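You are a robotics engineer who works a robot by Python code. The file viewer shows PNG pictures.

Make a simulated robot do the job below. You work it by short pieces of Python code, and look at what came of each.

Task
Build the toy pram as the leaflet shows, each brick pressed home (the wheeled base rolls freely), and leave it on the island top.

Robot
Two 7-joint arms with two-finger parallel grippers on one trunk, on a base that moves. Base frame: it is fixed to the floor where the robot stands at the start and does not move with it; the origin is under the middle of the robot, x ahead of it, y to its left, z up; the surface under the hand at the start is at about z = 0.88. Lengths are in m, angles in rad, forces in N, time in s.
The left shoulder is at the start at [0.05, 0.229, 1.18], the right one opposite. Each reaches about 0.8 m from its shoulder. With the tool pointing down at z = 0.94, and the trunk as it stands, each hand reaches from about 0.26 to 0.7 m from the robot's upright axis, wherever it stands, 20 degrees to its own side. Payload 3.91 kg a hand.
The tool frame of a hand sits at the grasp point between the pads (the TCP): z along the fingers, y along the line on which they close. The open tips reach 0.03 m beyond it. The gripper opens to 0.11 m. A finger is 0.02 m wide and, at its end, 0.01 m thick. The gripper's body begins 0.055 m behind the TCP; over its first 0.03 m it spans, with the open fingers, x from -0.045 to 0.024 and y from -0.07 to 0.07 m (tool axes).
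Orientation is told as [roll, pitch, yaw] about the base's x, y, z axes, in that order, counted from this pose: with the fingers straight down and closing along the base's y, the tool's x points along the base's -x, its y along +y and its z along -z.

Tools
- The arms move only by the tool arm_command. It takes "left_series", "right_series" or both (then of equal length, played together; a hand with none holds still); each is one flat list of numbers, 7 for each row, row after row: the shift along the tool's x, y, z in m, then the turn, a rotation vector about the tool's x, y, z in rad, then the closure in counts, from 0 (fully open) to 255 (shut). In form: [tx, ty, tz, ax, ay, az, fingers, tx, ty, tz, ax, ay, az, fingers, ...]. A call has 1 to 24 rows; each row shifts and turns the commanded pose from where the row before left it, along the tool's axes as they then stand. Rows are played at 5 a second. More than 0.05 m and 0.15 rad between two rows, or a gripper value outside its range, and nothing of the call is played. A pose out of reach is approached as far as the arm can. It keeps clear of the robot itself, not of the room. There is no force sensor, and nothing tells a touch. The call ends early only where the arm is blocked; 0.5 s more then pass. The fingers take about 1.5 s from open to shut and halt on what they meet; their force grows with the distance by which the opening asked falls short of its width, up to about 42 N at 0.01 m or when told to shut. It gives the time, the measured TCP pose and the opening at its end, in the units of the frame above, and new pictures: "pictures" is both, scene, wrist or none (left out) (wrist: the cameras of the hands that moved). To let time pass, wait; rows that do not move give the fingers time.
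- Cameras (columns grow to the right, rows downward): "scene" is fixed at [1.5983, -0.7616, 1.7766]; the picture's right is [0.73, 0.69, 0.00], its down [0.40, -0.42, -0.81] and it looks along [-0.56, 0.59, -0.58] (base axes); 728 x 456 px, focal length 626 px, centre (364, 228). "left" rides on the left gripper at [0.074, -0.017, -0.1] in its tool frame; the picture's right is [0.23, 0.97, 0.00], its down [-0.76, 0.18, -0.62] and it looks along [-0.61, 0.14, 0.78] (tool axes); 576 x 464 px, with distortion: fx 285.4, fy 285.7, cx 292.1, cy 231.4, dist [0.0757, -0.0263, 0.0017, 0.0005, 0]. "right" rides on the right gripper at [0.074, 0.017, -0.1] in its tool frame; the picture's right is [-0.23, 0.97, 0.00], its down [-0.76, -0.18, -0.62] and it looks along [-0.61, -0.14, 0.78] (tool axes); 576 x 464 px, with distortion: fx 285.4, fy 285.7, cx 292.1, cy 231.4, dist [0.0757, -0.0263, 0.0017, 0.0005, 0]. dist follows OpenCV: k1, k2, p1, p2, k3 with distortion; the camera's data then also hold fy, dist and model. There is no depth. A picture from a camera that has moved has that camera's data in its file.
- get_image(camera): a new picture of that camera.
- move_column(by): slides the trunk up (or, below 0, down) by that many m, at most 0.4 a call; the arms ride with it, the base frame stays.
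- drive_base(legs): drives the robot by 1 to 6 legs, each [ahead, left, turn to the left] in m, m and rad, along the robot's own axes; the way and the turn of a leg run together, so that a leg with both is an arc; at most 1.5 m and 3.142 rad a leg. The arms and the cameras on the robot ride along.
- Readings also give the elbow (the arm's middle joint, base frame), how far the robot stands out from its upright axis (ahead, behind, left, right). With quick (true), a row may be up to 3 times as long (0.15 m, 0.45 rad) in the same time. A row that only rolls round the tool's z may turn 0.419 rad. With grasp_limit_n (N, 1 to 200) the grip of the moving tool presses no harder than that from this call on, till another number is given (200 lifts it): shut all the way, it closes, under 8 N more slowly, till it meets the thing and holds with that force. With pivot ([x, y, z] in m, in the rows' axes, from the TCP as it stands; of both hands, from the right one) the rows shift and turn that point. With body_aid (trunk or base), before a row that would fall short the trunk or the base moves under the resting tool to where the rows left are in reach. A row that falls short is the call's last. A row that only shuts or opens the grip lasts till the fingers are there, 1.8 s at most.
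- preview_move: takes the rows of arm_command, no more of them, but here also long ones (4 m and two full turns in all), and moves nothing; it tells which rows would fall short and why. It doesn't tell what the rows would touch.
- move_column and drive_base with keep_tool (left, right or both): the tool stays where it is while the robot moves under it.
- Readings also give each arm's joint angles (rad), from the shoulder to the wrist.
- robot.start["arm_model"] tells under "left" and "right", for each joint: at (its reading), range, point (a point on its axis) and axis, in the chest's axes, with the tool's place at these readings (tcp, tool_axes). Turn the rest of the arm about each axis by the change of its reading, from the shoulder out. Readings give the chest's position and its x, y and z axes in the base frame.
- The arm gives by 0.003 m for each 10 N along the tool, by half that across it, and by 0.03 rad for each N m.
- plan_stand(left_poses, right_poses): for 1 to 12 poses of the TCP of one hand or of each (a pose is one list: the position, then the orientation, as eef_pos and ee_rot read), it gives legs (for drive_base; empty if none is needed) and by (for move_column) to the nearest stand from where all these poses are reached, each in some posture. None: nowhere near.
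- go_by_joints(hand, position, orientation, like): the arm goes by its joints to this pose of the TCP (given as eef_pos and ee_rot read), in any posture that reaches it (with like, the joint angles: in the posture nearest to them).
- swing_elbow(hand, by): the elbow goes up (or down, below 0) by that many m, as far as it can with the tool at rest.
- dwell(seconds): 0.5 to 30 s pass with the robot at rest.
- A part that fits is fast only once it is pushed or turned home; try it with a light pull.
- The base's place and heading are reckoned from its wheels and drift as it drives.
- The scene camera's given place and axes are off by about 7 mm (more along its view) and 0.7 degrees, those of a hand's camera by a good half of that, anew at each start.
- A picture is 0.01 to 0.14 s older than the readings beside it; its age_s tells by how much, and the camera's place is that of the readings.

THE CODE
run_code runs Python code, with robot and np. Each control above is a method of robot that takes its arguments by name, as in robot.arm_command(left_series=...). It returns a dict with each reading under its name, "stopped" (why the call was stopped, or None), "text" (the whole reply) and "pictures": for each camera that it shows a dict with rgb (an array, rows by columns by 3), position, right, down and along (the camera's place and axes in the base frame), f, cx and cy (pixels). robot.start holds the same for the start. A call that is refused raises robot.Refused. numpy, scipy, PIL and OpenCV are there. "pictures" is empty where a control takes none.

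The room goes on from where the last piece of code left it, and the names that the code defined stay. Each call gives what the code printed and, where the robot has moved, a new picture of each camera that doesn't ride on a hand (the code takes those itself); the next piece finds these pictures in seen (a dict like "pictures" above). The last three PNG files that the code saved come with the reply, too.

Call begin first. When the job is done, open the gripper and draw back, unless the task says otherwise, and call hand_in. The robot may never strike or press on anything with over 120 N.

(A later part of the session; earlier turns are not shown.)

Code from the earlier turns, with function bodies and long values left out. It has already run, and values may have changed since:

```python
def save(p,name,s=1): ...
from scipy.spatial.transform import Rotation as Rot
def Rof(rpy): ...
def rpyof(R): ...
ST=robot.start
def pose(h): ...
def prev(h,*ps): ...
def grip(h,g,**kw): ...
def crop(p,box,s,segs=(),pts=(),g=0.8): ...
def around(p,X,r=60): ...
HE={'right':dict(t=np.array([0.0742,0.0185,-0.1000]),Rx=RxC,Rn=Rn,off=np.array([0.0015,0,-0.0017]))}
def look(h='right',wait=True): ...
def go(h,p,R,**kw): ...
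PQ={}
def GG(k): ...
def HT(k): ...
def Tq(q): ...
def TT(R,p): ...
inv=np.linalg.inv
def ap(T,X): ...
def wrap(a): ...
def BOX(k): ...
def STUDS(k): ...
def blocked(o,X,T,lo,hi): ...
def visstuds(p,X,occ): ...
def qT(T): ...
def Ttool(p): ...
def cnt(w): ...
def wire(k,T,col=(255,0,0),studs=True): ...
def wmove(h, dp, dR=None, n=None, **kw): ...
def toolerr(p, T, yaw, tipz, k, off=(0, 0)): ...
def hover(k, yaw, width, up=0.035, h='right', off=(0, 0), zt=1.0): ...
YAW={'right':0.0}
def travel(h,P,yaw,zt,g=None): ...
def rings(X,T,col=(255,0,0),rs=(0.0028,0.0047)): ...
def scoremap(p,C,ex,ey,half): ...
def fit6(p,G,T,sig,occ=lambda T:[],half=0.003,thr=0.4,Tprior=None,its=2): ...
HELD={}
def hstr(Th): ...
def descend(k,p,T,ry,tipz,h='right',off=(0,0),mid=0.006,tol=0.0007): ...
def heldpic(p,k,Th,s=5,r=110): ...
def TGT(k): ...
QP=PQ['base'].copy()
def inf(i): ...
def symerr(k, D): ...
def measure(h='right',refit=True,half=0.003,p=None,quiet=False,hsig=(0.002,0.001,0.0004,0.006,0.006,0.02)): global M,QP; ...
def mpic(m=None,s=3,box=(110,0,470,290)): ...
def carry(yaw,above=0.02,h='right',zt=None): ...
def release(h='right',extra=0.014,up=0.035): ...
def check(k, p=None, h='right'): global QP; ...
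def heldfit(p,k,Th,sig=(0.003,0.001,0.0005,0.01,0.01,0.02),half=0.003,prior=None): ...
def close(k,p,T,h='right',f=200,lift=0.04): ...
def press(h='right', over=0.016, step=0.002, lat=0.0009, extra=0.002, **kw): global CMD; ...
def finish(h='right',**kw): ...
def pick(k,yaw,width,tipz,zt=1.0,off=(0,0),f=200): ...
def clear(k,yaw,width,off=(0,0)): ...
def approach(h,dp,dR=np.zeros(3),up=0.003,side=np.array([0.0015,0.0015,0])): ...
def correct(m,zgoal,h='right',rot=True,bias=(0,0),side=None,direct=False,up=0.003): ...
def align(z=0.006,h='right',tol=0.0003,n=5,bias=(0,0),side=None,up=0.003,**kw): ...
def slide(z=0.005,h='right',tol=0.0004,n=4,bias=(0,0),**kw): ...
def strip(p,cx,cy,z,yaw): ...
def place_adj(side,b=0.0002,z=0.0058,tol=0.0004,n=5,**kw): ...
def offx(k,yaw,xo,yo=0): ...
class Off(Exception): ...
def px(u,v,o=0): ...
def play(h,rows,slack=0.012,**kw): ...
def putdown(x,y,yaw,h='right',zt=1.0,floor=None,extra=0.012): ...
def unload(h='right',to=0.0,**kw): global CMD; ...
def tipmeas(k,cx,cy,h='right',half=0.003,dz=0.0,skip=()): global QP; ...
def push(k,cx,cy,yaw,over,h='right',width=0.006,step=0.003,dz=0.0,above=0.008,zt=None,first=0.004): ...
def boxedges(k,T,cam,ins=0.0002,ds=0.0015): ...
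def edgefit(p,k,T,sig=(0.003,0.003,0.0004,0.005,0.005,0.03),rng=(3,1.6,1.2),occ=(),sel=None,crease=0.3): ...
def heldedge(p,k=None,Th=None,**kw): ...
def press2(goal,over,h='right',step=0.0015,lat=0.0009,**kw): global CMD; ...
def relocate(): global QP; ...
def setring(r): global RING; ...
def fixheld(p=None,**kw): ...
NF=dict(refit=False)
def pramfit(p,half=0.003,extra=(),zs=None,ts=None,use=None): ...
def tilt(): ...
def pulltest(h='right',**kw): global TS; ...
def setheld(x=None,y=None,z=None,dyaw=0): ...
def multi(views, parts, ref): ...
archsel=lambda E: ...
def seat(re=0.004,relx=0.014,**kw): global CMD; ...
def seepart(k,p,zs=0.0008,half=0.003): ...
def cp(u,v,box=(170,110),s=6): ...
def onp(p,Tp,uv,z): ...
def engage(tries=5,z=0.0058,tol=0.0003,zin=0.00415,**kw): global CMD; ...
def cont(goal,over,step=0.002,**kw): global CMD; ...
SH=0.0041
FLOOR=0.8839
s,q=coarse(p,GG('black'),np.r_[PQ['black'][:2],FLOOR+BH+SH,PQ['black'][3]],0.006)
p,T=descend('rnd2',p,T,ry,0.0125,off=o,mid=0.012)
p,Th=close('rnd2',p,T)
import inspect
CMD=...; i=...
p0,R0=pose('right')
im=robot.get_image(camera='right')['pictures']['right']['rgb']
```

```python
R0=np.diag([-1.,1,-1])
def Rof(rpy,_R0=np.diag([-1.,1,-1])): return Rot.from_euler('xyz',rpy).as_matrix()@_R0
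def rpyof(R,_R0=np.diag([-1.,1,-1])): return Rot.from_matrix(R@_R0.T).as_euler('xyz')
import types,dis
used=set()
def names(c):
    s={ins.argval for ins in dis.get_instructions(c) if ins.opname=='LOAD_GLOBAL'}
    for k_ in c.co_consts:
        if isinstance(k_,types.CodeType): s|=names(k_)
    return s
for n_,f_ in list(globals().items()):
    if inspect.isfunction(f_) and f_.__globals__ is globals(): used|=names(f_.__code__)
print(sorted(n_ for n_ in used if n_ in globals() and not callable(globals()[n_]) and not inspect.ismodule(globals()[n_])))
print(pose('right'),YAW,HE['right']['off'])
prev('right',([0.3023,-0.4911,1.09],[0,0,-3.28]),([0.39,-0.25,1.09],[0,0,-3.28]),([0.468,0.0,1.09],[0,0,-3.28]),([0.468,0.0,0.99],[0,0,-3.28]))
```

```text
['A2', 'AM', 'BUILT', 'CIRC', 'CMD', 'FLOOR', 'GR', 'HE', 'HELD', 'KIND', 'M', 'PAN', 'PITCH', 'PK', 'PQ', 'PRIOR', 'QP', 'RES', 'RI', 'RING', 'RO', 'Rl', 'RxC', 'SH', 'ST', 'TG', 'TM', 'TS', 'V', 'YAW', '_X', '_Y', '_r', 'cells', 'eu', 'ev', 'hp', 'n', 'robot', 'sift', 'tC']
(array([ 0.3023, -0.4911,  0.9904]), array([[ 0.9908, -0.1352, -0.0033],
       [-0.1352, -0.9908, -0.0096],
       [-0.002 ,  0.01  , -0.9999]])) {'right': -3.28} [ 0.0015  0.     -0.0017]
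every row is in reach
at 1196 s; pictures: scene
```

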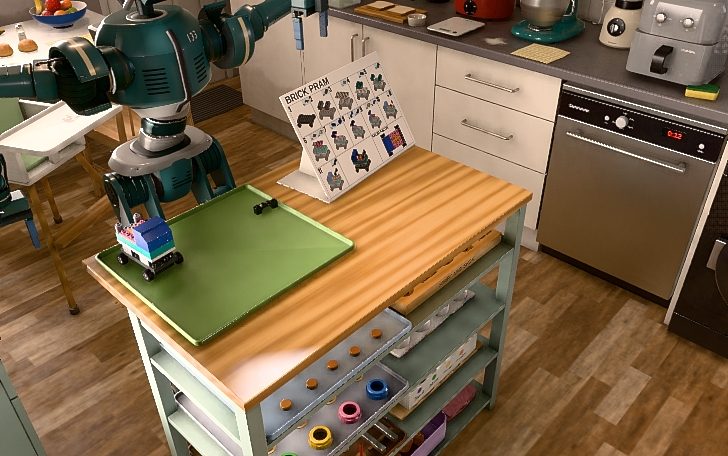

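```python
travel('right',[0.305,-0.47,1.095],-3.28,1.095); print(ST['right_eef_pos'])
assert abs(ST['right_eef_pos'][1]+0.47)<0.004
travel('right',[0.40,-0.26,1.07],-3.07,1.095); print(ST['right_eef_pos'])
p=look(); Tp,i=pramfit(p,0.005); print(inf(i),qT(Tp),QP)
save(p['rgb'],'a.png')
```

```text
[0.3025, -0.4711, 1.0974]
[0.3979, -0.2597, 1.0736]
{'n': 20, 'rms': 0.13, 's': 0.65} [ 0.4522 -0.269   0.9201 -3.0589] [ 0.4513 -0.2694  0.9201 -3.0607]
at 1201 s; pictures: scene, a.png
```

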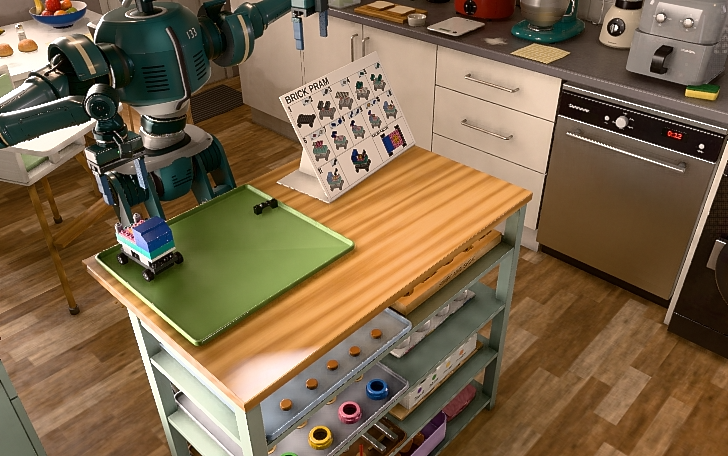

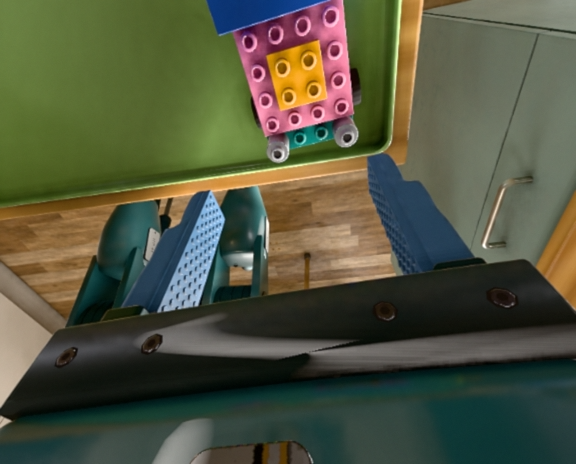

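```python
travel('right',[0.468,0.0,0.99],-3.28,1.08,g=cnt(0.078))
p=look()
q=PQ['black'].copy(); q[2]=FLOOR+HT('black')+SH
T,i=edgefit(p,'black',Tq(q),sig=(1,1,0.0006,0.003,0.003,1),rng=(8,4,2,1.3),sel=archsel); print(qT(T),i['n'],i['rms'])
save(p['rgb'],'a.png')
save(crop(p,around(p,T[:3,3]-[0,0,0.01],80),6,wire('black',T,(255,255,0)),[(ap(T,i['X']),(255,0,0))]),'b.png')
```

```text
[0.4718 0.0565 0.9066 1.4282] 138 0.29
at 1205 s; pictures: scene, a.png, b.png
```

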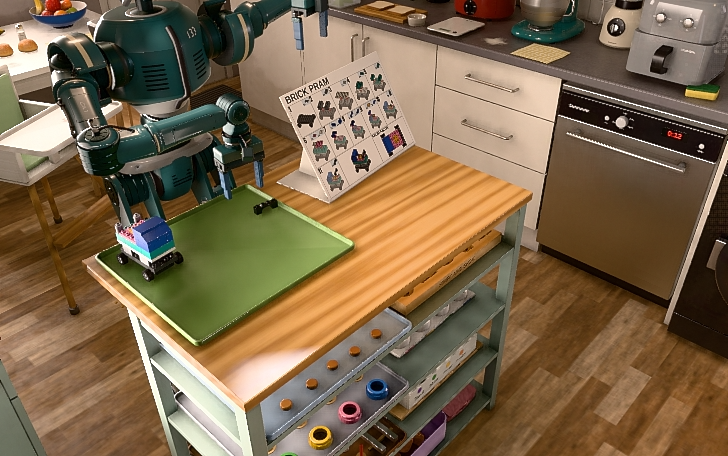

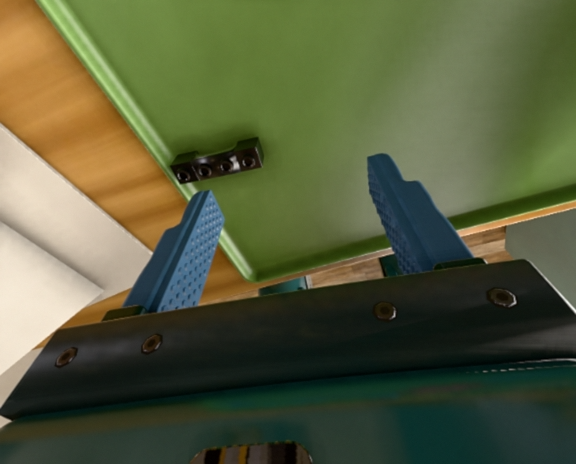

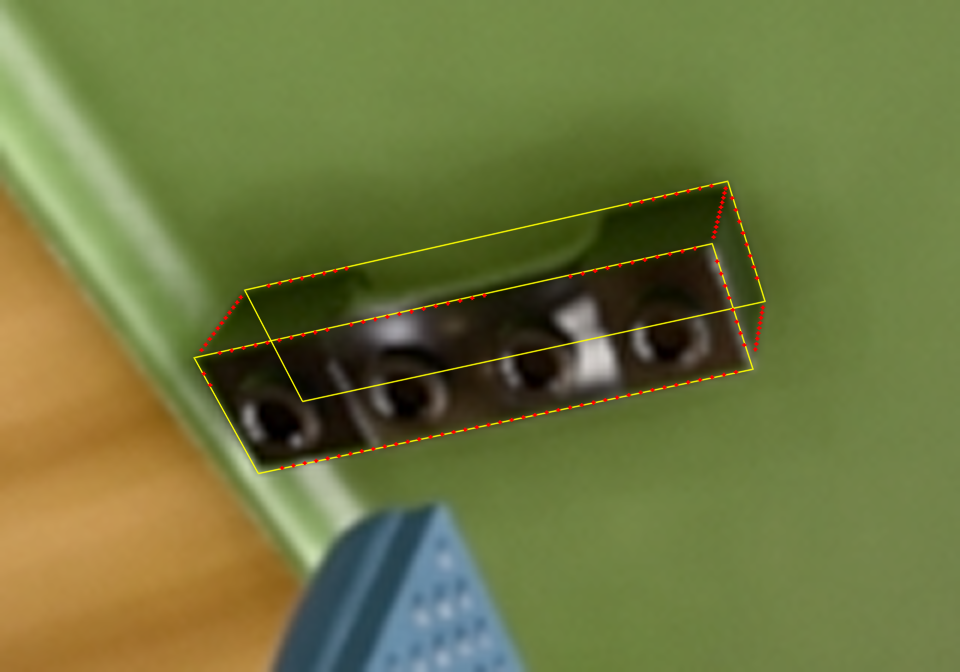

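```python
PQ['black']=qT(T)
_seepart0=seepart
def seepart(k,p,zs=0.0008,half=0.003):
    if k!='black': return _seepart0(k,p,zs,half)
    q=PQ[k].copy(); q[2]=FLOOR+HT(k)+SH
    T,i=edgefit(p,k,Tq(q),sig=(1,1,zs,0.003,0.003,1),rng=(8,4,2,1.3) if half>0.004 else (4,2,1.3),sel=archsel)
    return T,dict(n=i['n'],rms=i['rms'],X=i['X'])
def inf2(i): return {a:b for a,b in i.items() if a in('n','rms','s')}
p,T,ry=hover('black',-3.28,0.078,zt=0.99)
T,i=seepart('black',p)
save(p['rgb'],'a.png')
save(crop(p,around(p,T[:3,3]-[0,0,0.01],110),4,wire('black',T,(255,255,0)),[(ap(T,i['X']),(255,0,0))]),'b.png')
```

```text
hover black {'n': 92, 'rms': 0.24, 'X': array([[-0.0298, -0.0078, -0.0233],
       [-0.0283, -0.0078, -0.0233],
       [-0.0268, -0.0078, -0.0233],
       [-0.0253, -0.0078, -0.0233],
       [-0.0238, -0.0078, -0.0233],
       [-0.0223, -0.0078, -0.0233],
       [-0.0208, -0.0078, -0.0233],
       [-0.0193, -0.0078, -0.0233],
       [ 0.0182, -0.0078, -0.0233],
       [ 0.0197, -0.0078, -0.0233],
       [ 0.0212, -0.0078, -0.0233],
       [ 0.0227, -0.0078, -0.0233],
       [ 0.0242, -0.0078, -0.0233],
       [ 0.0257, -0.0078, -0.0233],
       [ 0.0272, -0.0078, -0.0233],
       [ 0.0287, -0.0078, -0.0233],
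       [-0.0298, -0.0078, -0.0041],
       [-0.0283, -0.0078, -0.0041],
       [-0.0268, -0.0078, -0.0041],
       [-0.0253, -0.0078, -0.0041],
       [-0.0238, -0.0078, -0.0041],
       [-0.0223, -0.0078, -0.0041],
       [-0.0208, -0.0078, -0.0041],
       [-0.0193, -0.0078, -0.0041],
       [-0.0178, -0.0078, -0.0041],
       [-0.0118, -0.0078, -0.0041],
       [-0.0103, -0.0078, -0.0041],
       [-0.0088, -0.0078, -0.0041],
       [ 0.0032, -0.0078, -0.0041],
       [ 0.0047, -0.0078, -0.0041],
       [ 0.0062, -0.0078, -0.0041],
       [ 0.0077, -0.0078, -0.0041],
       [ 0.0092, -0.0078, -0.0041],
       [ 0.0107, -0.0078, -0.0041],
       [ 0.0122, -0.0078, -0.0041],
       [ 0.0137, -0.0078, -0.0041],
       [ 0.0152, -0.0078, -0.0041],
       [ 0.0167, -0.0078, -0.0041],
       [ 0.0182, -0.0078, -0.0041],
       [ 0.0197, -0.0078, -0.0041],
       [ 0.0212, -0.0078, -0.0041],
       [ 0.0227, -0.0078, -0.0041],
       [ 0.0242, -0.0078, -0.0041],
       [ 0.0257, -0.0078, -0.0041],
       [ 0.0272, -0.0078, -0.0041],
       [ 0.0287, -0.0078, -0.0041],
       [-0.0178,  0.0078, -0.0041],
       [-0.0163,  0.0078, -0.0041],
       [-0.0148,  0.0078, -0.0041],
       [-0.0013,  0.0078, -0.0041],
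       [ 0.0002,  0.0078, -0.0041],
       [ 0.0017,  0.0078, -0.0041],
       [ 0.0152,  0.0078, -0.0041],
       [ 0.0167,  0.0078, -0.0041],
       [ 0.0182,  0.0078, -0.0041],
       [-0.0318, -0.0058, -0.0041],
       [-0.0318, -0.0043, -0.0041],
       [-0.0318, -0.0028, -0.0041],
       [-0.0318, -0.0013, -0.0041],
       [-0.0318,  0.0002, -0.0041],
       [-0.0318,  0.0017, -0.0041],
       [-0.0318,  0.0032, -0.0041],
       [-0.0318,  0.0047, -0.0041],
       [ 0.0318, -0.0058, -0.0041],
       [ 0.0318, -0.0043, -0.0041],
       [ 0.0318, -0.0028, -0.0041],
       [ 0.0318, -0.0013, -0.0041],
       [ 0.0318,  0.0002, -0.0041],
       [ 0.0318,  0.0017, -0.0041],
       [ 0.0318,  0.0032, -0.0041],
       [ 0.0318,  0.0047, -0.0041],
       [-0.0318, -0.0078, -0.0213],
       [-0.0318, -0.0078, -0.0198],
       [-0.0318, -0.0078, -0.0183],
       [-0.0318, -0.0078, -0.0168],
       [-0.0318, -0.0078, -0.0153],
       [-0.0318, -0.0078, -0.0138],
       [-0.0318, -0.0078, -0.0123],
       [-0.0318, -0.0078, -0.0108],
       [-0.0318, -0.0078, -0.0093],
       [-0.0318, -0.0078, -0.0078],
       [-0.0318, -0.0078, -0.0063],
       [ 0.0318, -0.0078, -0.0213],
       [ 0.0318, -0.0078, -0.0198],
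       [ 0.0318, -0.0078, -0.0183],
       [ 0.0318, -0.0078, -0.0168],
       [ 0.0318, -0.0078, -0.0153],
       [ 0.0318, -0.0078, -0.0138],
       [ 0.0318, -0.0078, -0.0123],
       [ 0.0318, -0.0078, -0.0108],
       [ 0.0318, -0.0078, -0.0093],
       [ 0.0318, -0.0078, -0.0063]])} err [ 0.5877  0.7359 -0.204 ] [-0.0752  1.8386 -4.2137]
at 1206 s; pictures: scene, a.png, b.png
```

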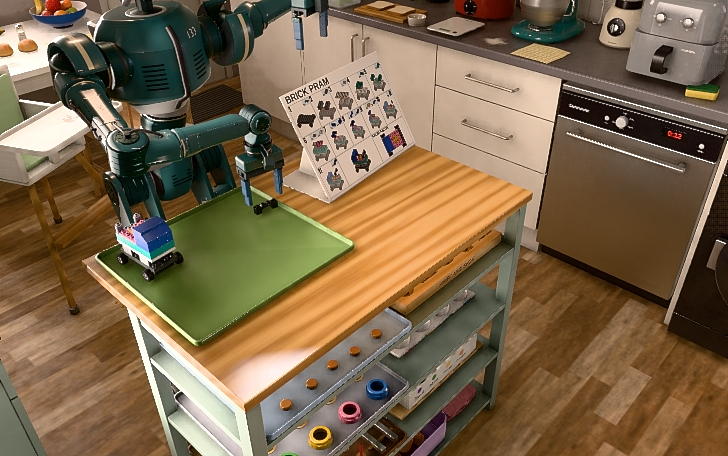

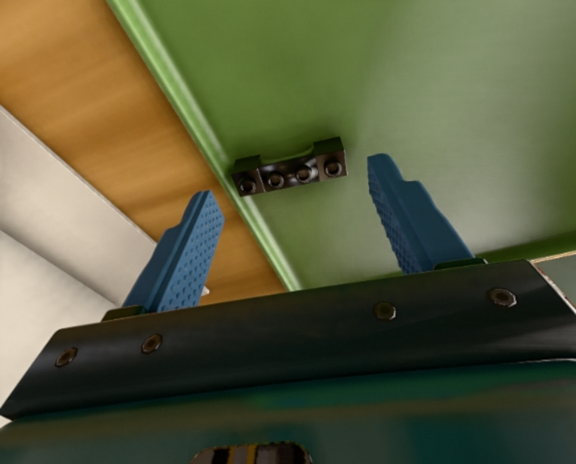

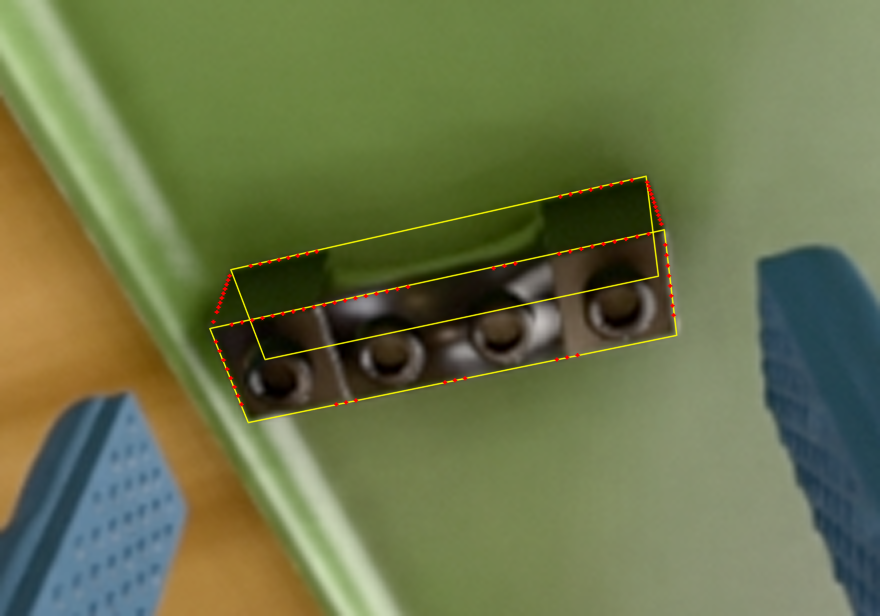

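```python
def inf(i): return {k:v for k,v in i.items() if k not in('ks','G','X')}
p,T=descend('black',p,T,ry,0.0135)
Th=inv(Ttool(p))@T; print(hstr(Th))
grip('right',255,grasp_limit_n=200); p1=look(); print(p1['open'])
Th[1,3]=0
HELD['right']=('black',Th)
Te,im=heldedge(p1,sel=archsel); save(im,'a.png')
wmove('right',[0,0,0.006],step=0.003); wmove('right',[0,0,0.03]); p2=look(); print(p2['open'])
Te,im=heldedge(p2,'black',Te,sel=archsel); save(im,'b.png'); HELD['right']=('black',Te)
```

```text
mid {'n': 94, 'rms': 0.24} [-0.5053  0.0874 -5.9315] [-6.0437 -5.9919 -4.9056]
low {'n': 93, 'rms': 0.25} [0.7449 0.226  0.1624] [0.9873 1.573  3.6013]
low {'n': 96, 'rms': 0.23} [ 0.0137 -0.4758  0.1941] [1.139  2.0513 4.5099]
pos [ 0.04  0.45 20.01] turn(z,y,x) [-1.5753 -0.0022  0.0008]
0.0624
edges pos [ 0.15 -0.12 20.02] turn(z,y,x) [-1.5691 -0.0031  0.0009] 69 0.21
0.0624
edges pos [ 0.04 -0.17 20.15] turn(z,y,x) [-1.5698 -0.0046  0.0008] 68 0.27
at 1214 s; pictures: scene, a.png, b.png
```

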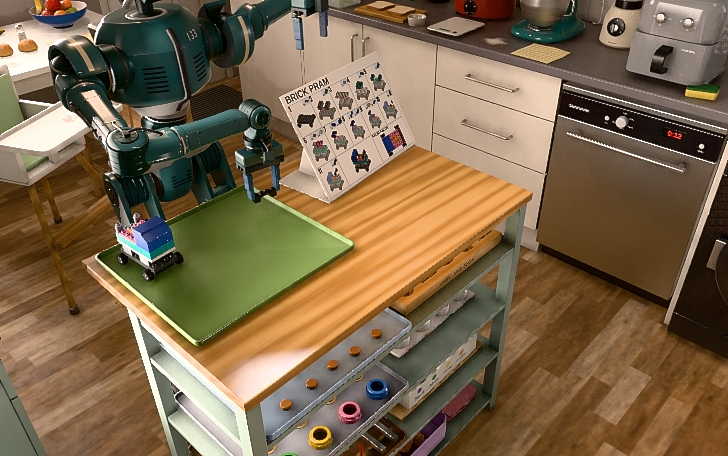

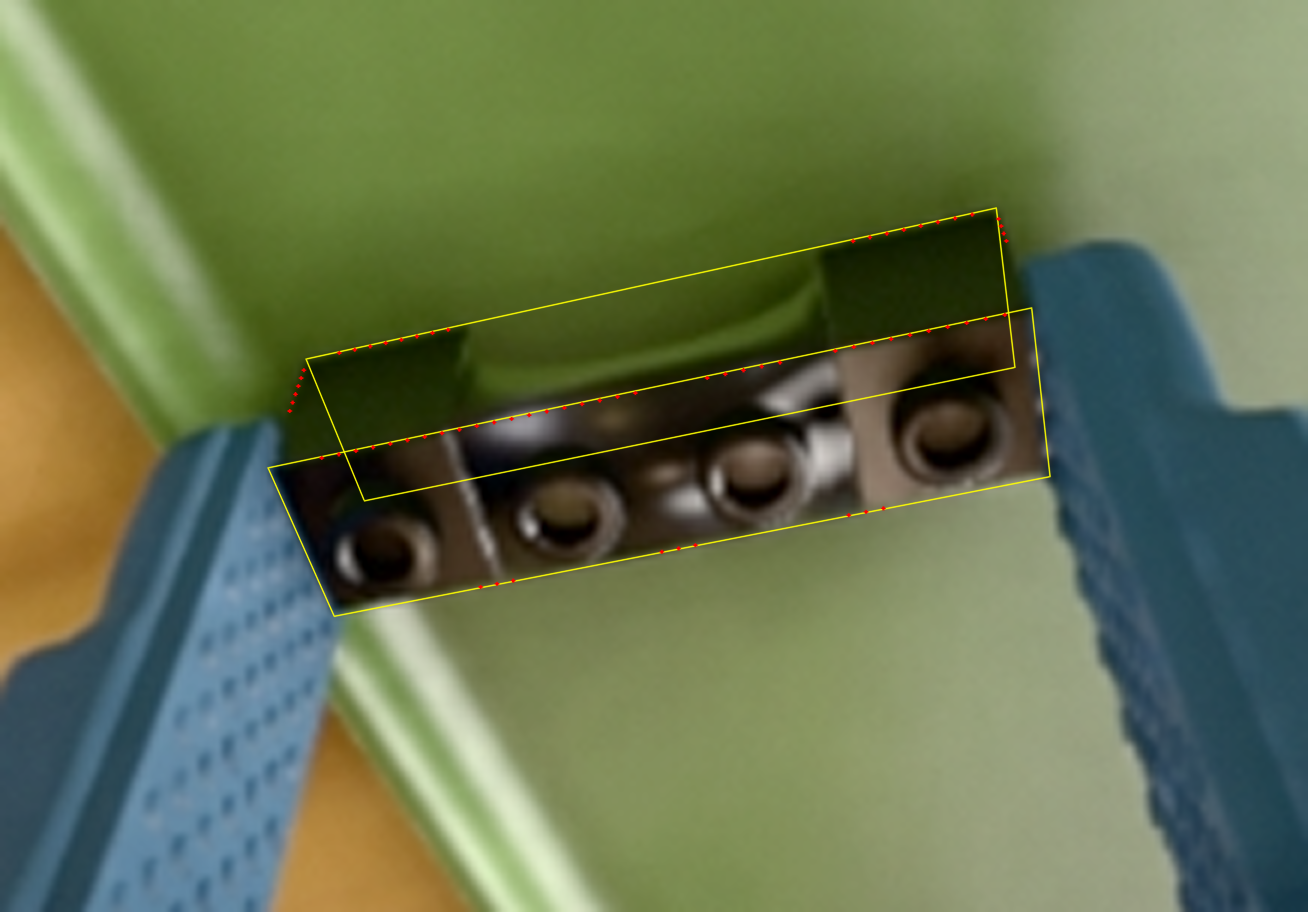

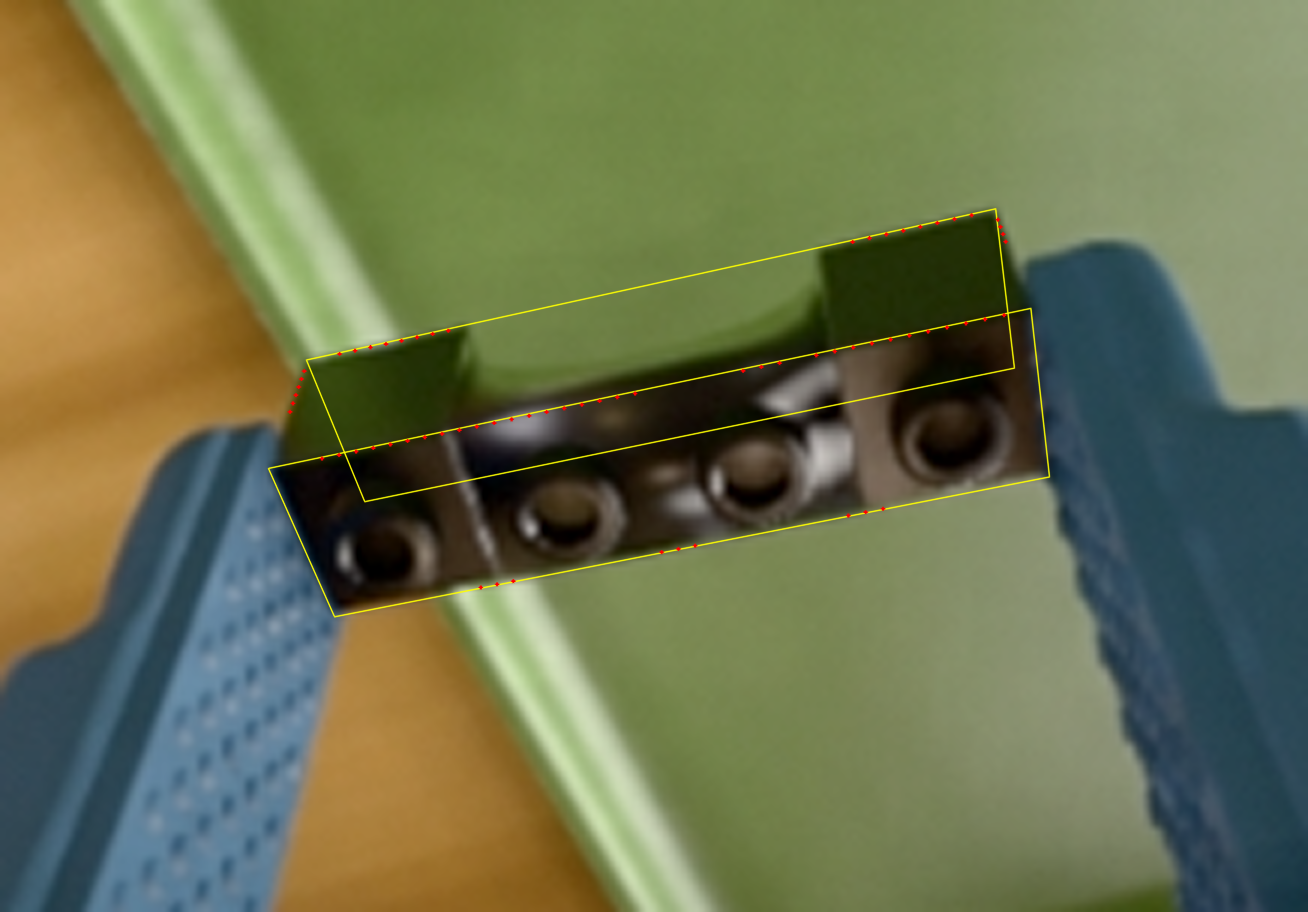

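```python
p=putdown(0.43,-0.08,-3.07,zt=0.965,extra=0.014)
p,T,ry=hover('black',-3.07,0.078,zt=0.95)
p,T=descend('black',p,T,ry,0.006)
Th=inv(Ttool(p))@T; print(hstr(Th))
grip('right',255,grasp_limit_n=200); p1=look(); print(p1['open'])
Th[1,3]=0
HELD['right']=('black',Th)
Te,im=heldedge(p1,sel=archsel); save(im,'a.png')
wmove('right',[0,0,0.006],step=0.003); wmove('right',[0,0,0.03]); p2=look(); print(p2['open'])
Te,im=heldedge(p2,'black',Te,sel=archsel); save(im,'b.png'); HELD['right']=('black',Te)
Ts,i=heldfit(p2,'black',Te,(0.002,0.002,0.0003,0.005,0.005,0.02)); print('studs',hstr(Ts),inf(i))
```

```text
put black [ 0.43   -0.0793  0.9065  1.6428] {'n': 93, 'rms': 0.31}
hover black {'n': 95, 'rms': 0.44} err [ 1.2764 -0.0709 -0.3749] [ 1.0014  0.7772 -5.9909]
mid {'n': 88, 'rms': 0.31} [-0.5984  1.6803 -6.2594] [-3.2014 -7.5038  0.7395]
low {'n': 88, 'rms': 0.32} [ 0.4372 -0.8293 -0.5015] [ 3.0588 -1.267   0.7541]
low {'n': 89, 'rms': 0.37} [-0.1876  0.5601  0.4284] [-3.9142  5.1771  0.885 ]
pos [-0.22 -0.53 12.27] turn(z,y,x) [-1.5717 -0.0054 -0.0035]
0.0625
edges pos [-0.34 -0.2  12.32] turn(z,y,x) [-1.5704 -0.0058 -0.0037] 49 0.22
0.0625
edges pos [-0.45 -0.22 12.42] turn(z,y,x) [-1.5693 -0.0066 -0.0039] 47 0.26
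studs pos [-0.65  0.44 12.32] turn(z,y,x) [-1.5647 -0.0066 -0.0036] {'n': 2, 'rms': 0.4, 's': 0.46}
at 1230 s; pictures: scene, a.png, b.png
```

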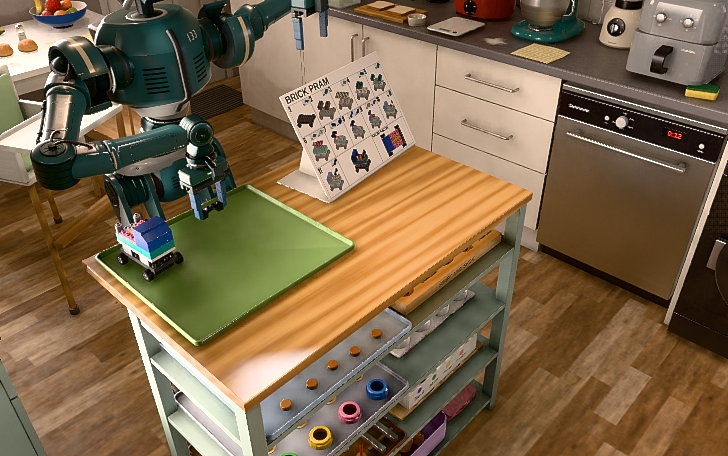

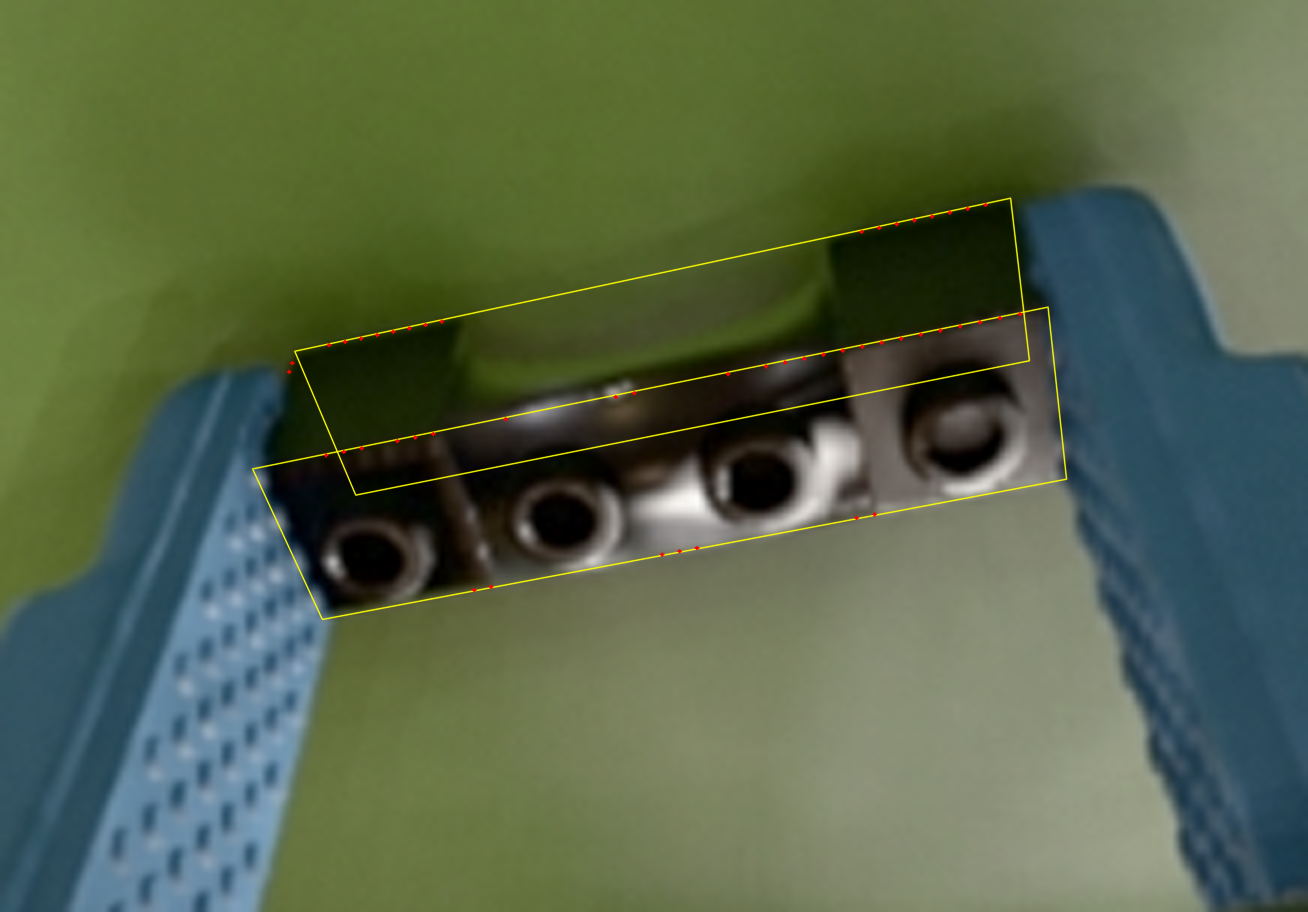

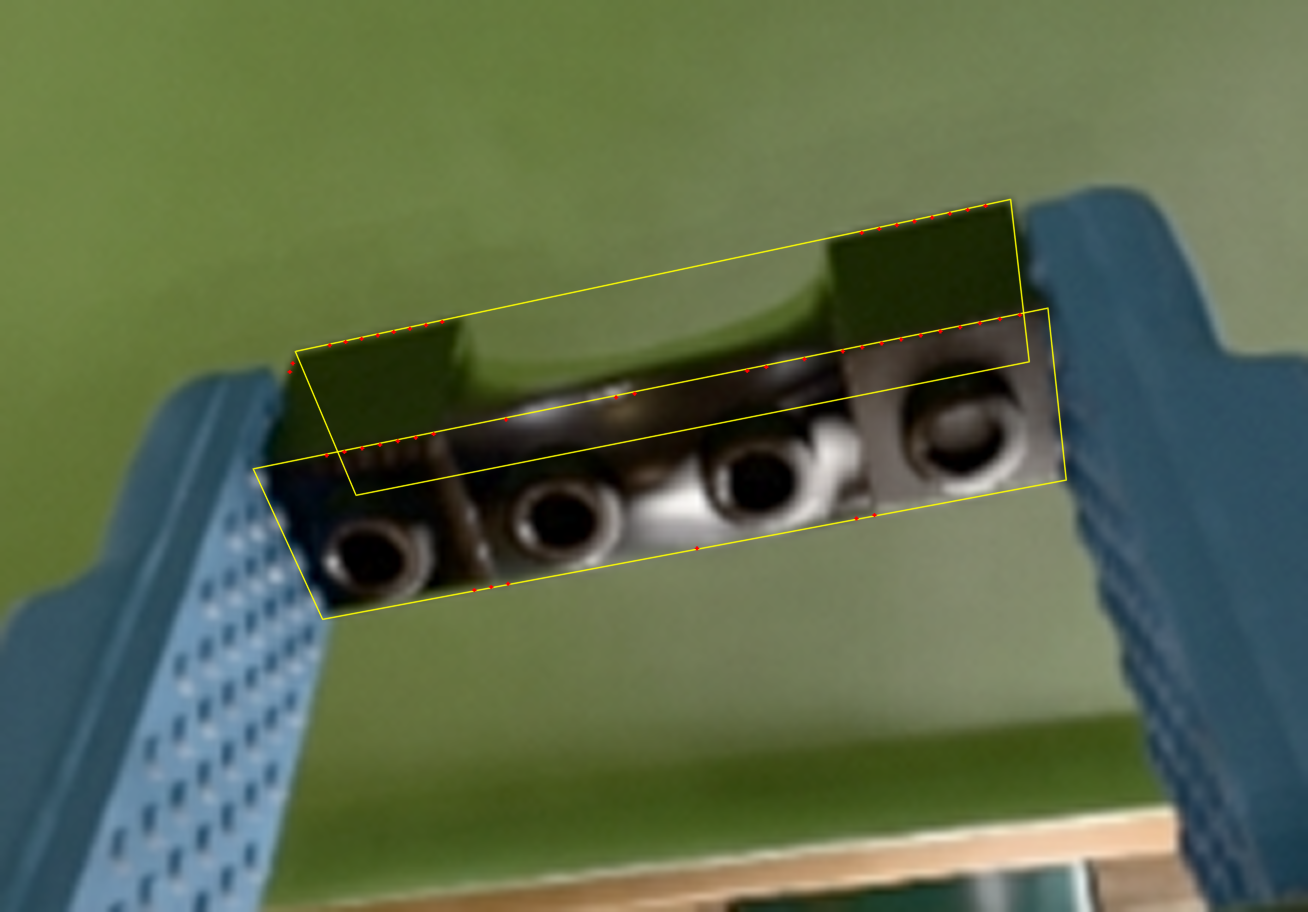

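```python
setheld(0.05,0.1,12.35)
carry(-3.07,above=0.014)
m=measure(half=0.005,**NF)
save(mpic(),'a.png')
```

```text
black off(mm) [ 0.15 -0.69 15.63] rot(mrad) [ 5. -4.  2.] | pram [18, 0.14, 0.65] z 920.0 | held nNone [ 0.05  0.1  12.35] | open 62.5
at 1233 s; pictures: scene, a.png
```

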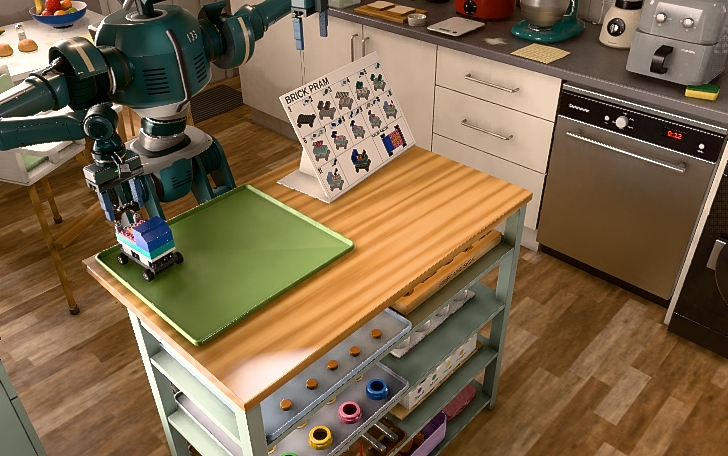

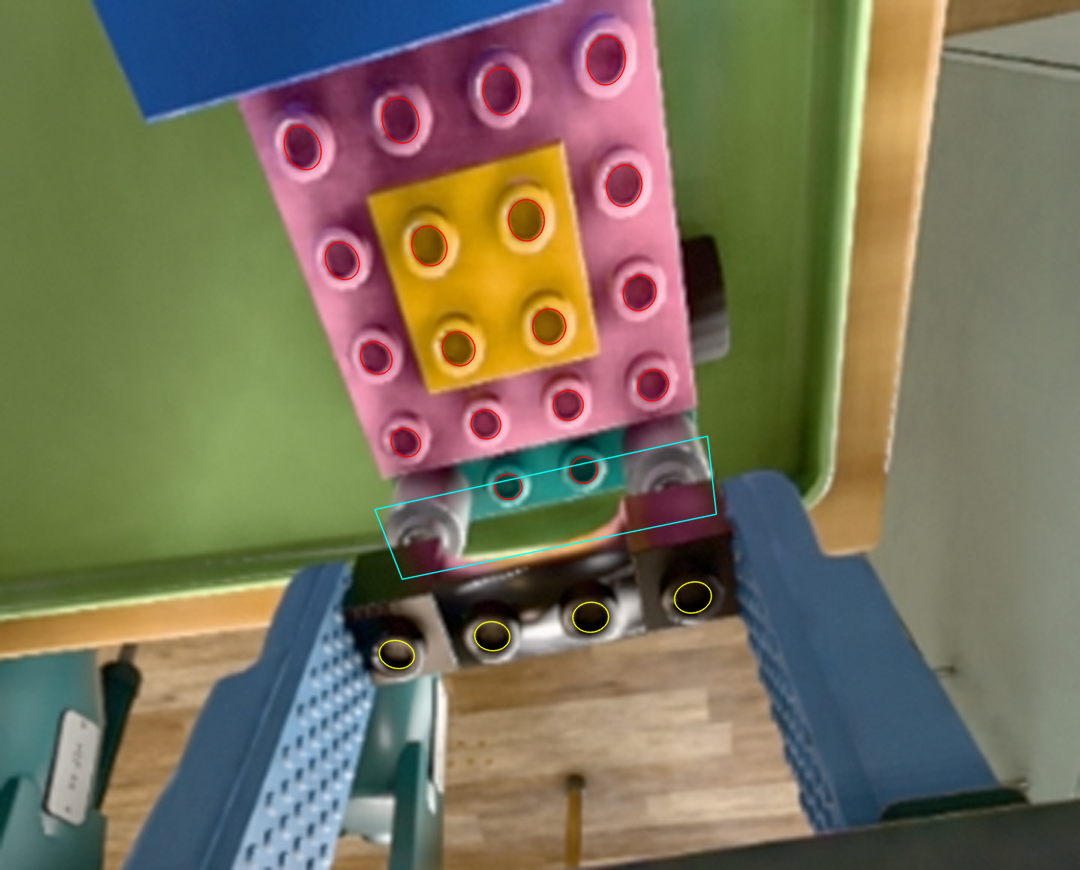

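```python
ok=engage(tries=1,z=0.0056,tol=0.0003,zin=0.0038,side=(0.7,-0.7),up=0.0012,**NF); print(ok,CMD)
save(mpic(),'a.png')
```

```text
black off(mm) [ 0.02 -0.69 15.77] rot(mrad) [ 5. -4.  2.] | pram [18, 0.15, 0.65] z 919.9 | held nNone [ 0.05  0.1  12.35] | open 62.5
black off(mm) [-0.5  -0.43  5.28] rot(mrad) [ 5. -5.  2.] | pram [16, 0.19, 0.64] z 920.2 | held nNone [ 0.05  0.1  12.35] | open 62.5
black off(mm) [ 0.04 -1.15  6.16] rot(mrad) [ 5. -5.  3.] | pram [16, 0.21, 0.64] z 919.9 | held nNone [ 0.05  0.1  12.35] | open 62.5
black off(mm) [1.   0.91 5.09] rot(mrad) [ 5. -6.  3.] | pram [16, 0.2, 0.64] z 919.5 | held nNone [ 0.05  0.1  12.35] | open 62.5
black off(mm) [-0.75 -0.14  6.15] rot(mrad) [ 4. -6.  2.] | pram [16, 0.19, 0.64] z 919.8 | held nNone [ 0.05  0.1  12.35] | open 62.5
black off(mm) [0.84 0.51 5.05] rot(mrad) [ 5. -6.  2.] | pram [16, 0.17, 0.63] z 919.8 | held nNone [ 0.05  0.1  12.35] | open 62.5
touch black off(mm) [0.21 0.96 4.19] rot(mrad) [ 4. -4.  1.] | pram [16, 0.19, 0.64] z 919.9 | held nNone [ 0.05  0.1  12.35] | open 62.5
False 0.0056
at 1245 s; pictures: scene, a.png
```

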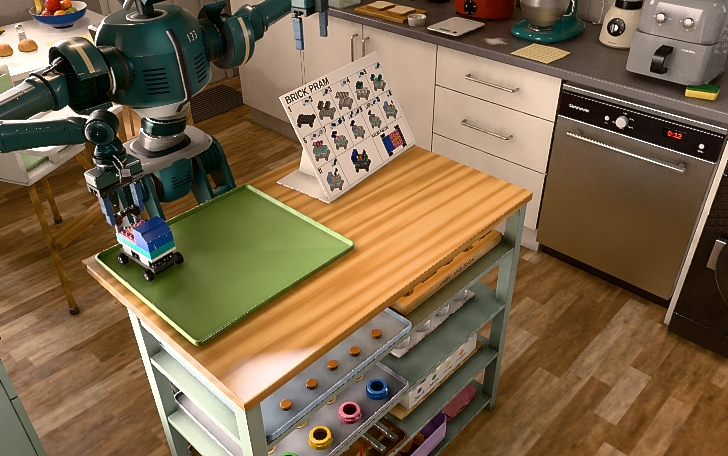

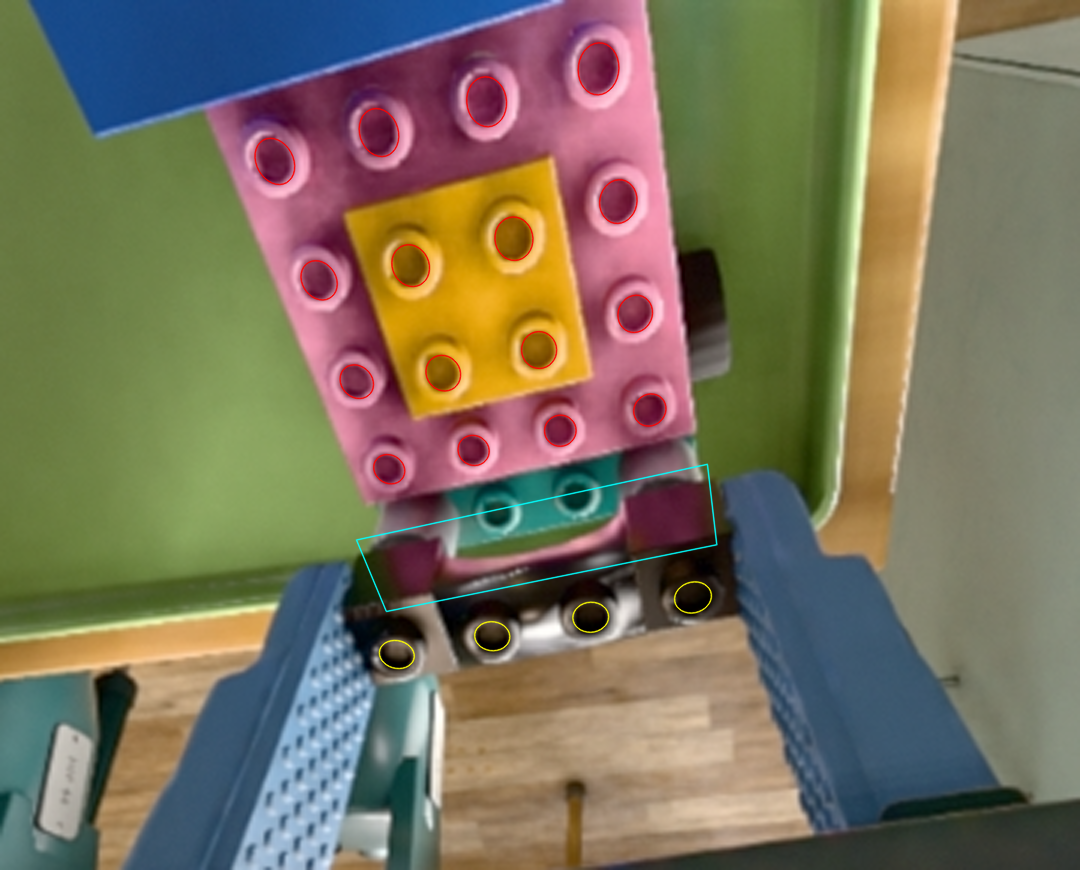

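```python
def fine(z=0.0050,tol=0.00035,n=8,gain=0.6,bias=(0,0)):
    for it in range(n):
        m=measure(**NF); e=np.array([bias[0],bias[1],z])-m['d']
        if np.hypot(*e[:2])<tol and abs(e[2])<0.0007: return True
        wmove('right',m['Tp'][:3,:3]@(gain*e),step=0.002)
    return False
for t_ in range(3):
    ok=fine()
    if not ok: continue
    CMD=M['d'][2]; s_=CMD-0.0024; wmove('right',[0,0,-s_],step=0.001); CMD-=s_; print('touch',end=' '); m=measure(**NF)
    if m['d'][2]<0.0038: break
    wmove('right',[0,0,0.0052-CMD],step=0.002); CMD=0.0052
print(CMD); save(mpic(),'a.png')
```

```text
black off(mm) [0.2  0.58 5.26] rot(mrad) [ 4. -5.  2.] | pram [16, 0.19, 0.64] z 919.7 | held nNone [ 0.05  0.1  12.35] | open 62.5
black off(mm) [0.23 0.61 5.26] rot(mrad) [ 4. -5.  2.] | pram [16, 0.19, 0.64] z 919.7 | held nNone [ 0.05  0.1  12.35] | open 62.5
black off(mm) [0.22 0.59 5.21] rot(mrad) [ 4. -5.  2.] | pram [16, 0.2, 0.64] z 919.7 | held nNone [ 0.05  0.1  12.35] | open 62.5
black off(mm) [ 0.85 -0.2   5.31] rot(mrad) [ 4. -6.  2.] | pram [16, 0.17, 0.64] z 920.4 | held nNone [ 0.05  0.1  12.35] | open 62.5
black off(mm) [ 0.01 -0.91  5.24] rot(mrad) [ 5. -6.  3.] | pram [16, 0.2, 0.62] z 919.8 | held nNone [ 0.05  0.1  12.35] | open 62.5
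black off(mm) [-0.59 -0.07  5.21] rot(mrad) [ 5. -6.  2.] | pram [16, 0.18, 0.63] z 919.7 | held nNone [ 0.05  0.1  12.35] | open 62.5
black off(mm) [0.18 0.58 4.4 ] rot(mrad) [ 5. -5.  2.] | pram [16, 0.19, 0.64] z 920.0 | held nNone [ 0.05  0.1  12.35] | open 62.5
black off(mm) [-0.63 -0.09  5.27] rot(mrad) [ 5. -5.  2.] | pram [16, 0.18, 0.64] z 919.9 | held nNone [ 0.05  0.1  12.35] | open 62.5
black off(mm) [ 0.86 -0.16  5.33] rot(mrad) [ 5. -5.  2.] | pram [16, 0.18, 0.64] z 920.2 | held nNone [ 0.05  0.1  12.35] | open 62.5
black off(mm) [ 0.81 -0.25  5.27] rot(mrad) [ 5. -4.  2.] | pram [16, 0.19, 0.64] z 920.3 | held nNone [ 0.05  0.1  12.35] | open 62.5
black off(mm) [0.19 0.56 5.16] rot(mrad) [ 5. -5.  2.] | pram [16, 0.19, 0.63] z 918.9 | held nNone [ 0.05  0.1  12.35] | open 62.5
black off(mm) [-1.09 -0.16  4.66] rot(mrad) [ 4. -5.  2.] | pram [16, 0.2, 0.63] z 920.3 | held nNone [ 0.05  0.1  12.35] | open 62.5
black off(mm) [ 0.42 -0.32  4.62] rot(mrad) [ 4. -5.  2.] | pram [16, 0.18, 0.64] z 919.8 | held nNone [ 0.05  0.1  12.35] | open 62.5
black off(mm) [-0.29  0.49  5.6 ] rot(mrad) [ 4. -6.  1.] | pram [16, 0.19, 0.63] z 919.6 | held nNone [ 0.05  0.1  12.35] | open 62.5
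black off(mm) [ 0.38 -0.31  4.63] rot(mrad) [ 4. -6.  2.] | pram [16, 0.18, 0.63] z 920.3 | held nNone [ 0.05  0.1  12.35] | open 62.5
black off(mm) [-0.29  0.52  4.62] rot(mrad) [ 5. -5.  2.] | pram [16, 0.17, 0.64] z 920.4 | held nNone [ 0.05  0.1  12.35] | open 62.5
black off(mm) [-0.27  0.51  5.63] rot(mrad) [ 5. -6.  1.] | pram [16, 0.18, 0.63] z 919.3 | held nNone [ 0.05  0.1  12.35] | open 62.5
black off(mm) [ 0.36 -0.24  5.66] rot(mrad) [ 4. -5.  2.] | pram [16, 0.18, 0.64] z 919.6 | held nNone [ 0.05  0.1  12.35] | open 62.5
black off(mm) [ 0.4  -0.31  4.4 ] rot(mrad) [ 4. -6.  2.] | pram [16, 0.19, 0.63] z 919.3 | held nNone [ 0.05  0.1  12.35] | open 62.5
black off(mm) [ 0.38 -0.28  4.46] rot(mrad) [ 5. -5.  2.] | pram [16, 0.19, 0.63] z 919.3 | held nNone [ 0.05  0.1  12.35] | open 62.5
black off(mm) [ 0.41 -0.26  4.48] rot(mrad) [ 5. -5.  2.] | pram [16, 0.19, 0.63] z 919.2 | held nNone [ 0.05  0.1  12.35] | open 62.5
black off(mm) [-0.48 -0.9   5.61] rot(mrad) [ 5. -5.  2.] | pram [16, 0.21, 0.65] z 919.5 | held nNone [ 0.05  0.1  12.35] | open 62.5
black off(mm) [ 0.43 -0.21  4.49] rot(mrad) [ 4. -5.  2.] | pram [16, 0.2, 0.64] z 920.0 | held nNone [ 0.05  0.1  12.35] | open 62.5
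black off(mm) [-0.28  0.6   4.57] rot(mrad) [ 5. -6.  3.] | pram [16, 0.19, 0.64] z 920.0 | held nNone [ 0.05  0.1  12.35] | open 62.5
0.0056
at 1267 s; pictures: scene, a.png
```

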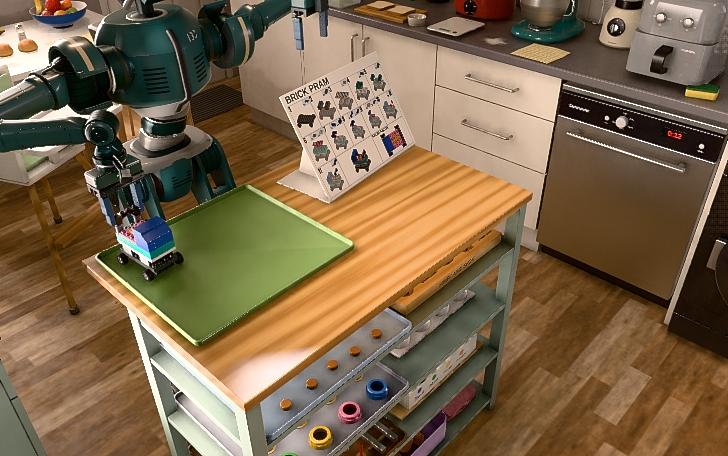

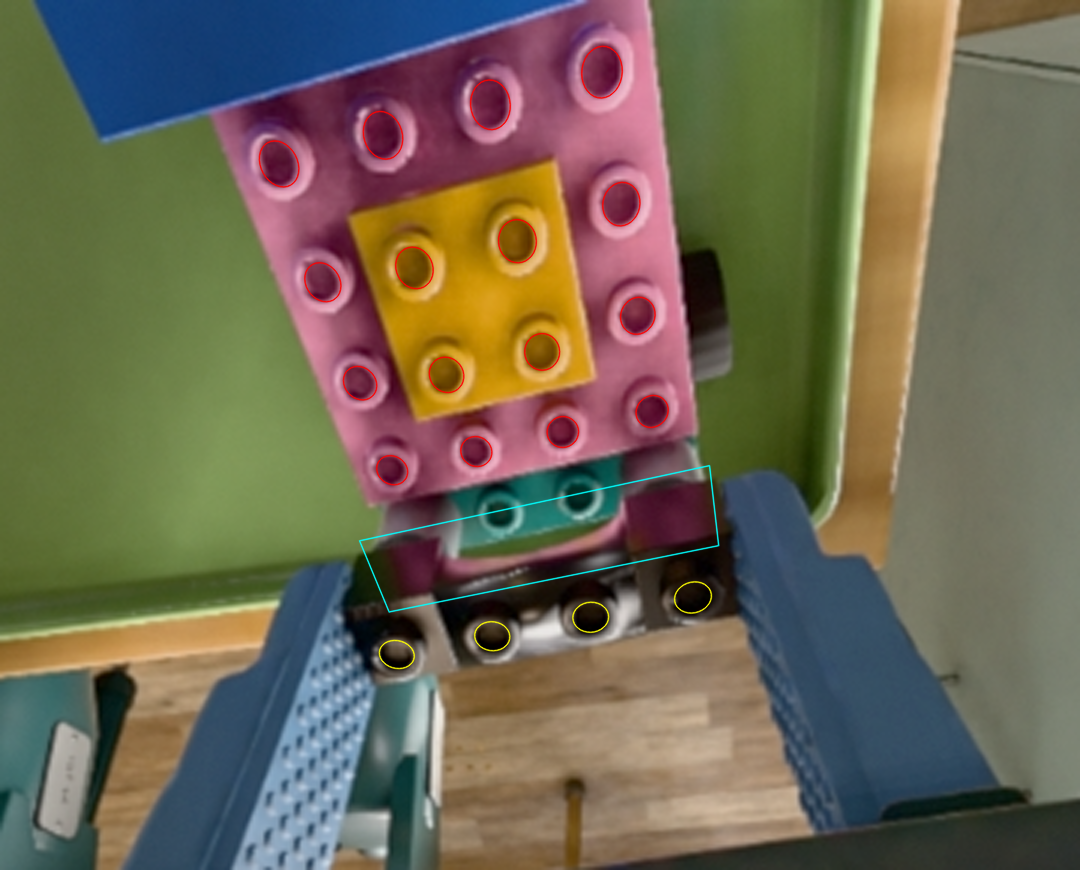

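```python
for t_ in range(4):
    ok=fine(z=0.005,tol=0.00055,n=5)
    CMD=M['d'][2]; s_=CMD-0.0026; e=np.r_[-0.4*M['d'][:2],-s_]; wmove('right',M['Tp'][:3,:3]@e,step=0.001); CMD-=s_; print('touch',end=' '); m=measure(**NF)
    if m['d'][2]<0.0038: break
    wmove('right',[0,0,0.0052-CMD],step=0.002); CMD=0.0052
print(CMD); save(mpic(),'a.png')
```

```text
black off(mm) [-0.24  0.59  4.58] rot(mrad) [ 5. -6.  2.] | pram [16, 0.19, 0.64] z 920.0 | held nNone [ 0.05  0.1  12.35] | open 62.5
black off(mm) [-1.1  -0.04  5.51] rot(mrad) [ 5. -4.  3.] | pram [16, 0.18, 0.64] z 920.4 | held nNone [ 0.05  0.1  12.35] | open 62.5
black off(mm) [ 0.4  -0.16  5.44] rot(mrad) [ 5. -5.  2.] | pram [16, 0.18, 0.64] z 918.6 | held nNone [ 0.05  0.1  12.35] | open 62.5
touch black off(mm) [ 0.28 -0.21  4.17] rot(mrad) [ 0. -2.  2.] | pram [16, 0.18, 0.63] z 919.7 | held nNone [ 0.05  0.1  12.35] | open 62.5
black off(mm) [ 0.29 -0.16  4.28] rot(mrad) [ 5. -6.  2.] | pram [16, 0.19, 0.64] z 920.2 | held nNone [ 0.05  0.1  12.35] | open 62.5
black off(mm) [ 0.3  -0.19  5.3 ] rot(mrad) [ 5. -4.  2.] | pram [16, 0.19, 0.64] z 919.6 | held nNone [ 0.05  0.1  12.35] | open 62.5
touch black off(mm) [-0.37 -0.17  3.34] rot(mrad) [ 5. -4.  2.] | pram [16, 0.19, 0.64] z 920.3 | held nNone [ 0.05  0.1  12.35] | open 62.5
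0.0026
at 1275 s; pictures: scene, a.png
```

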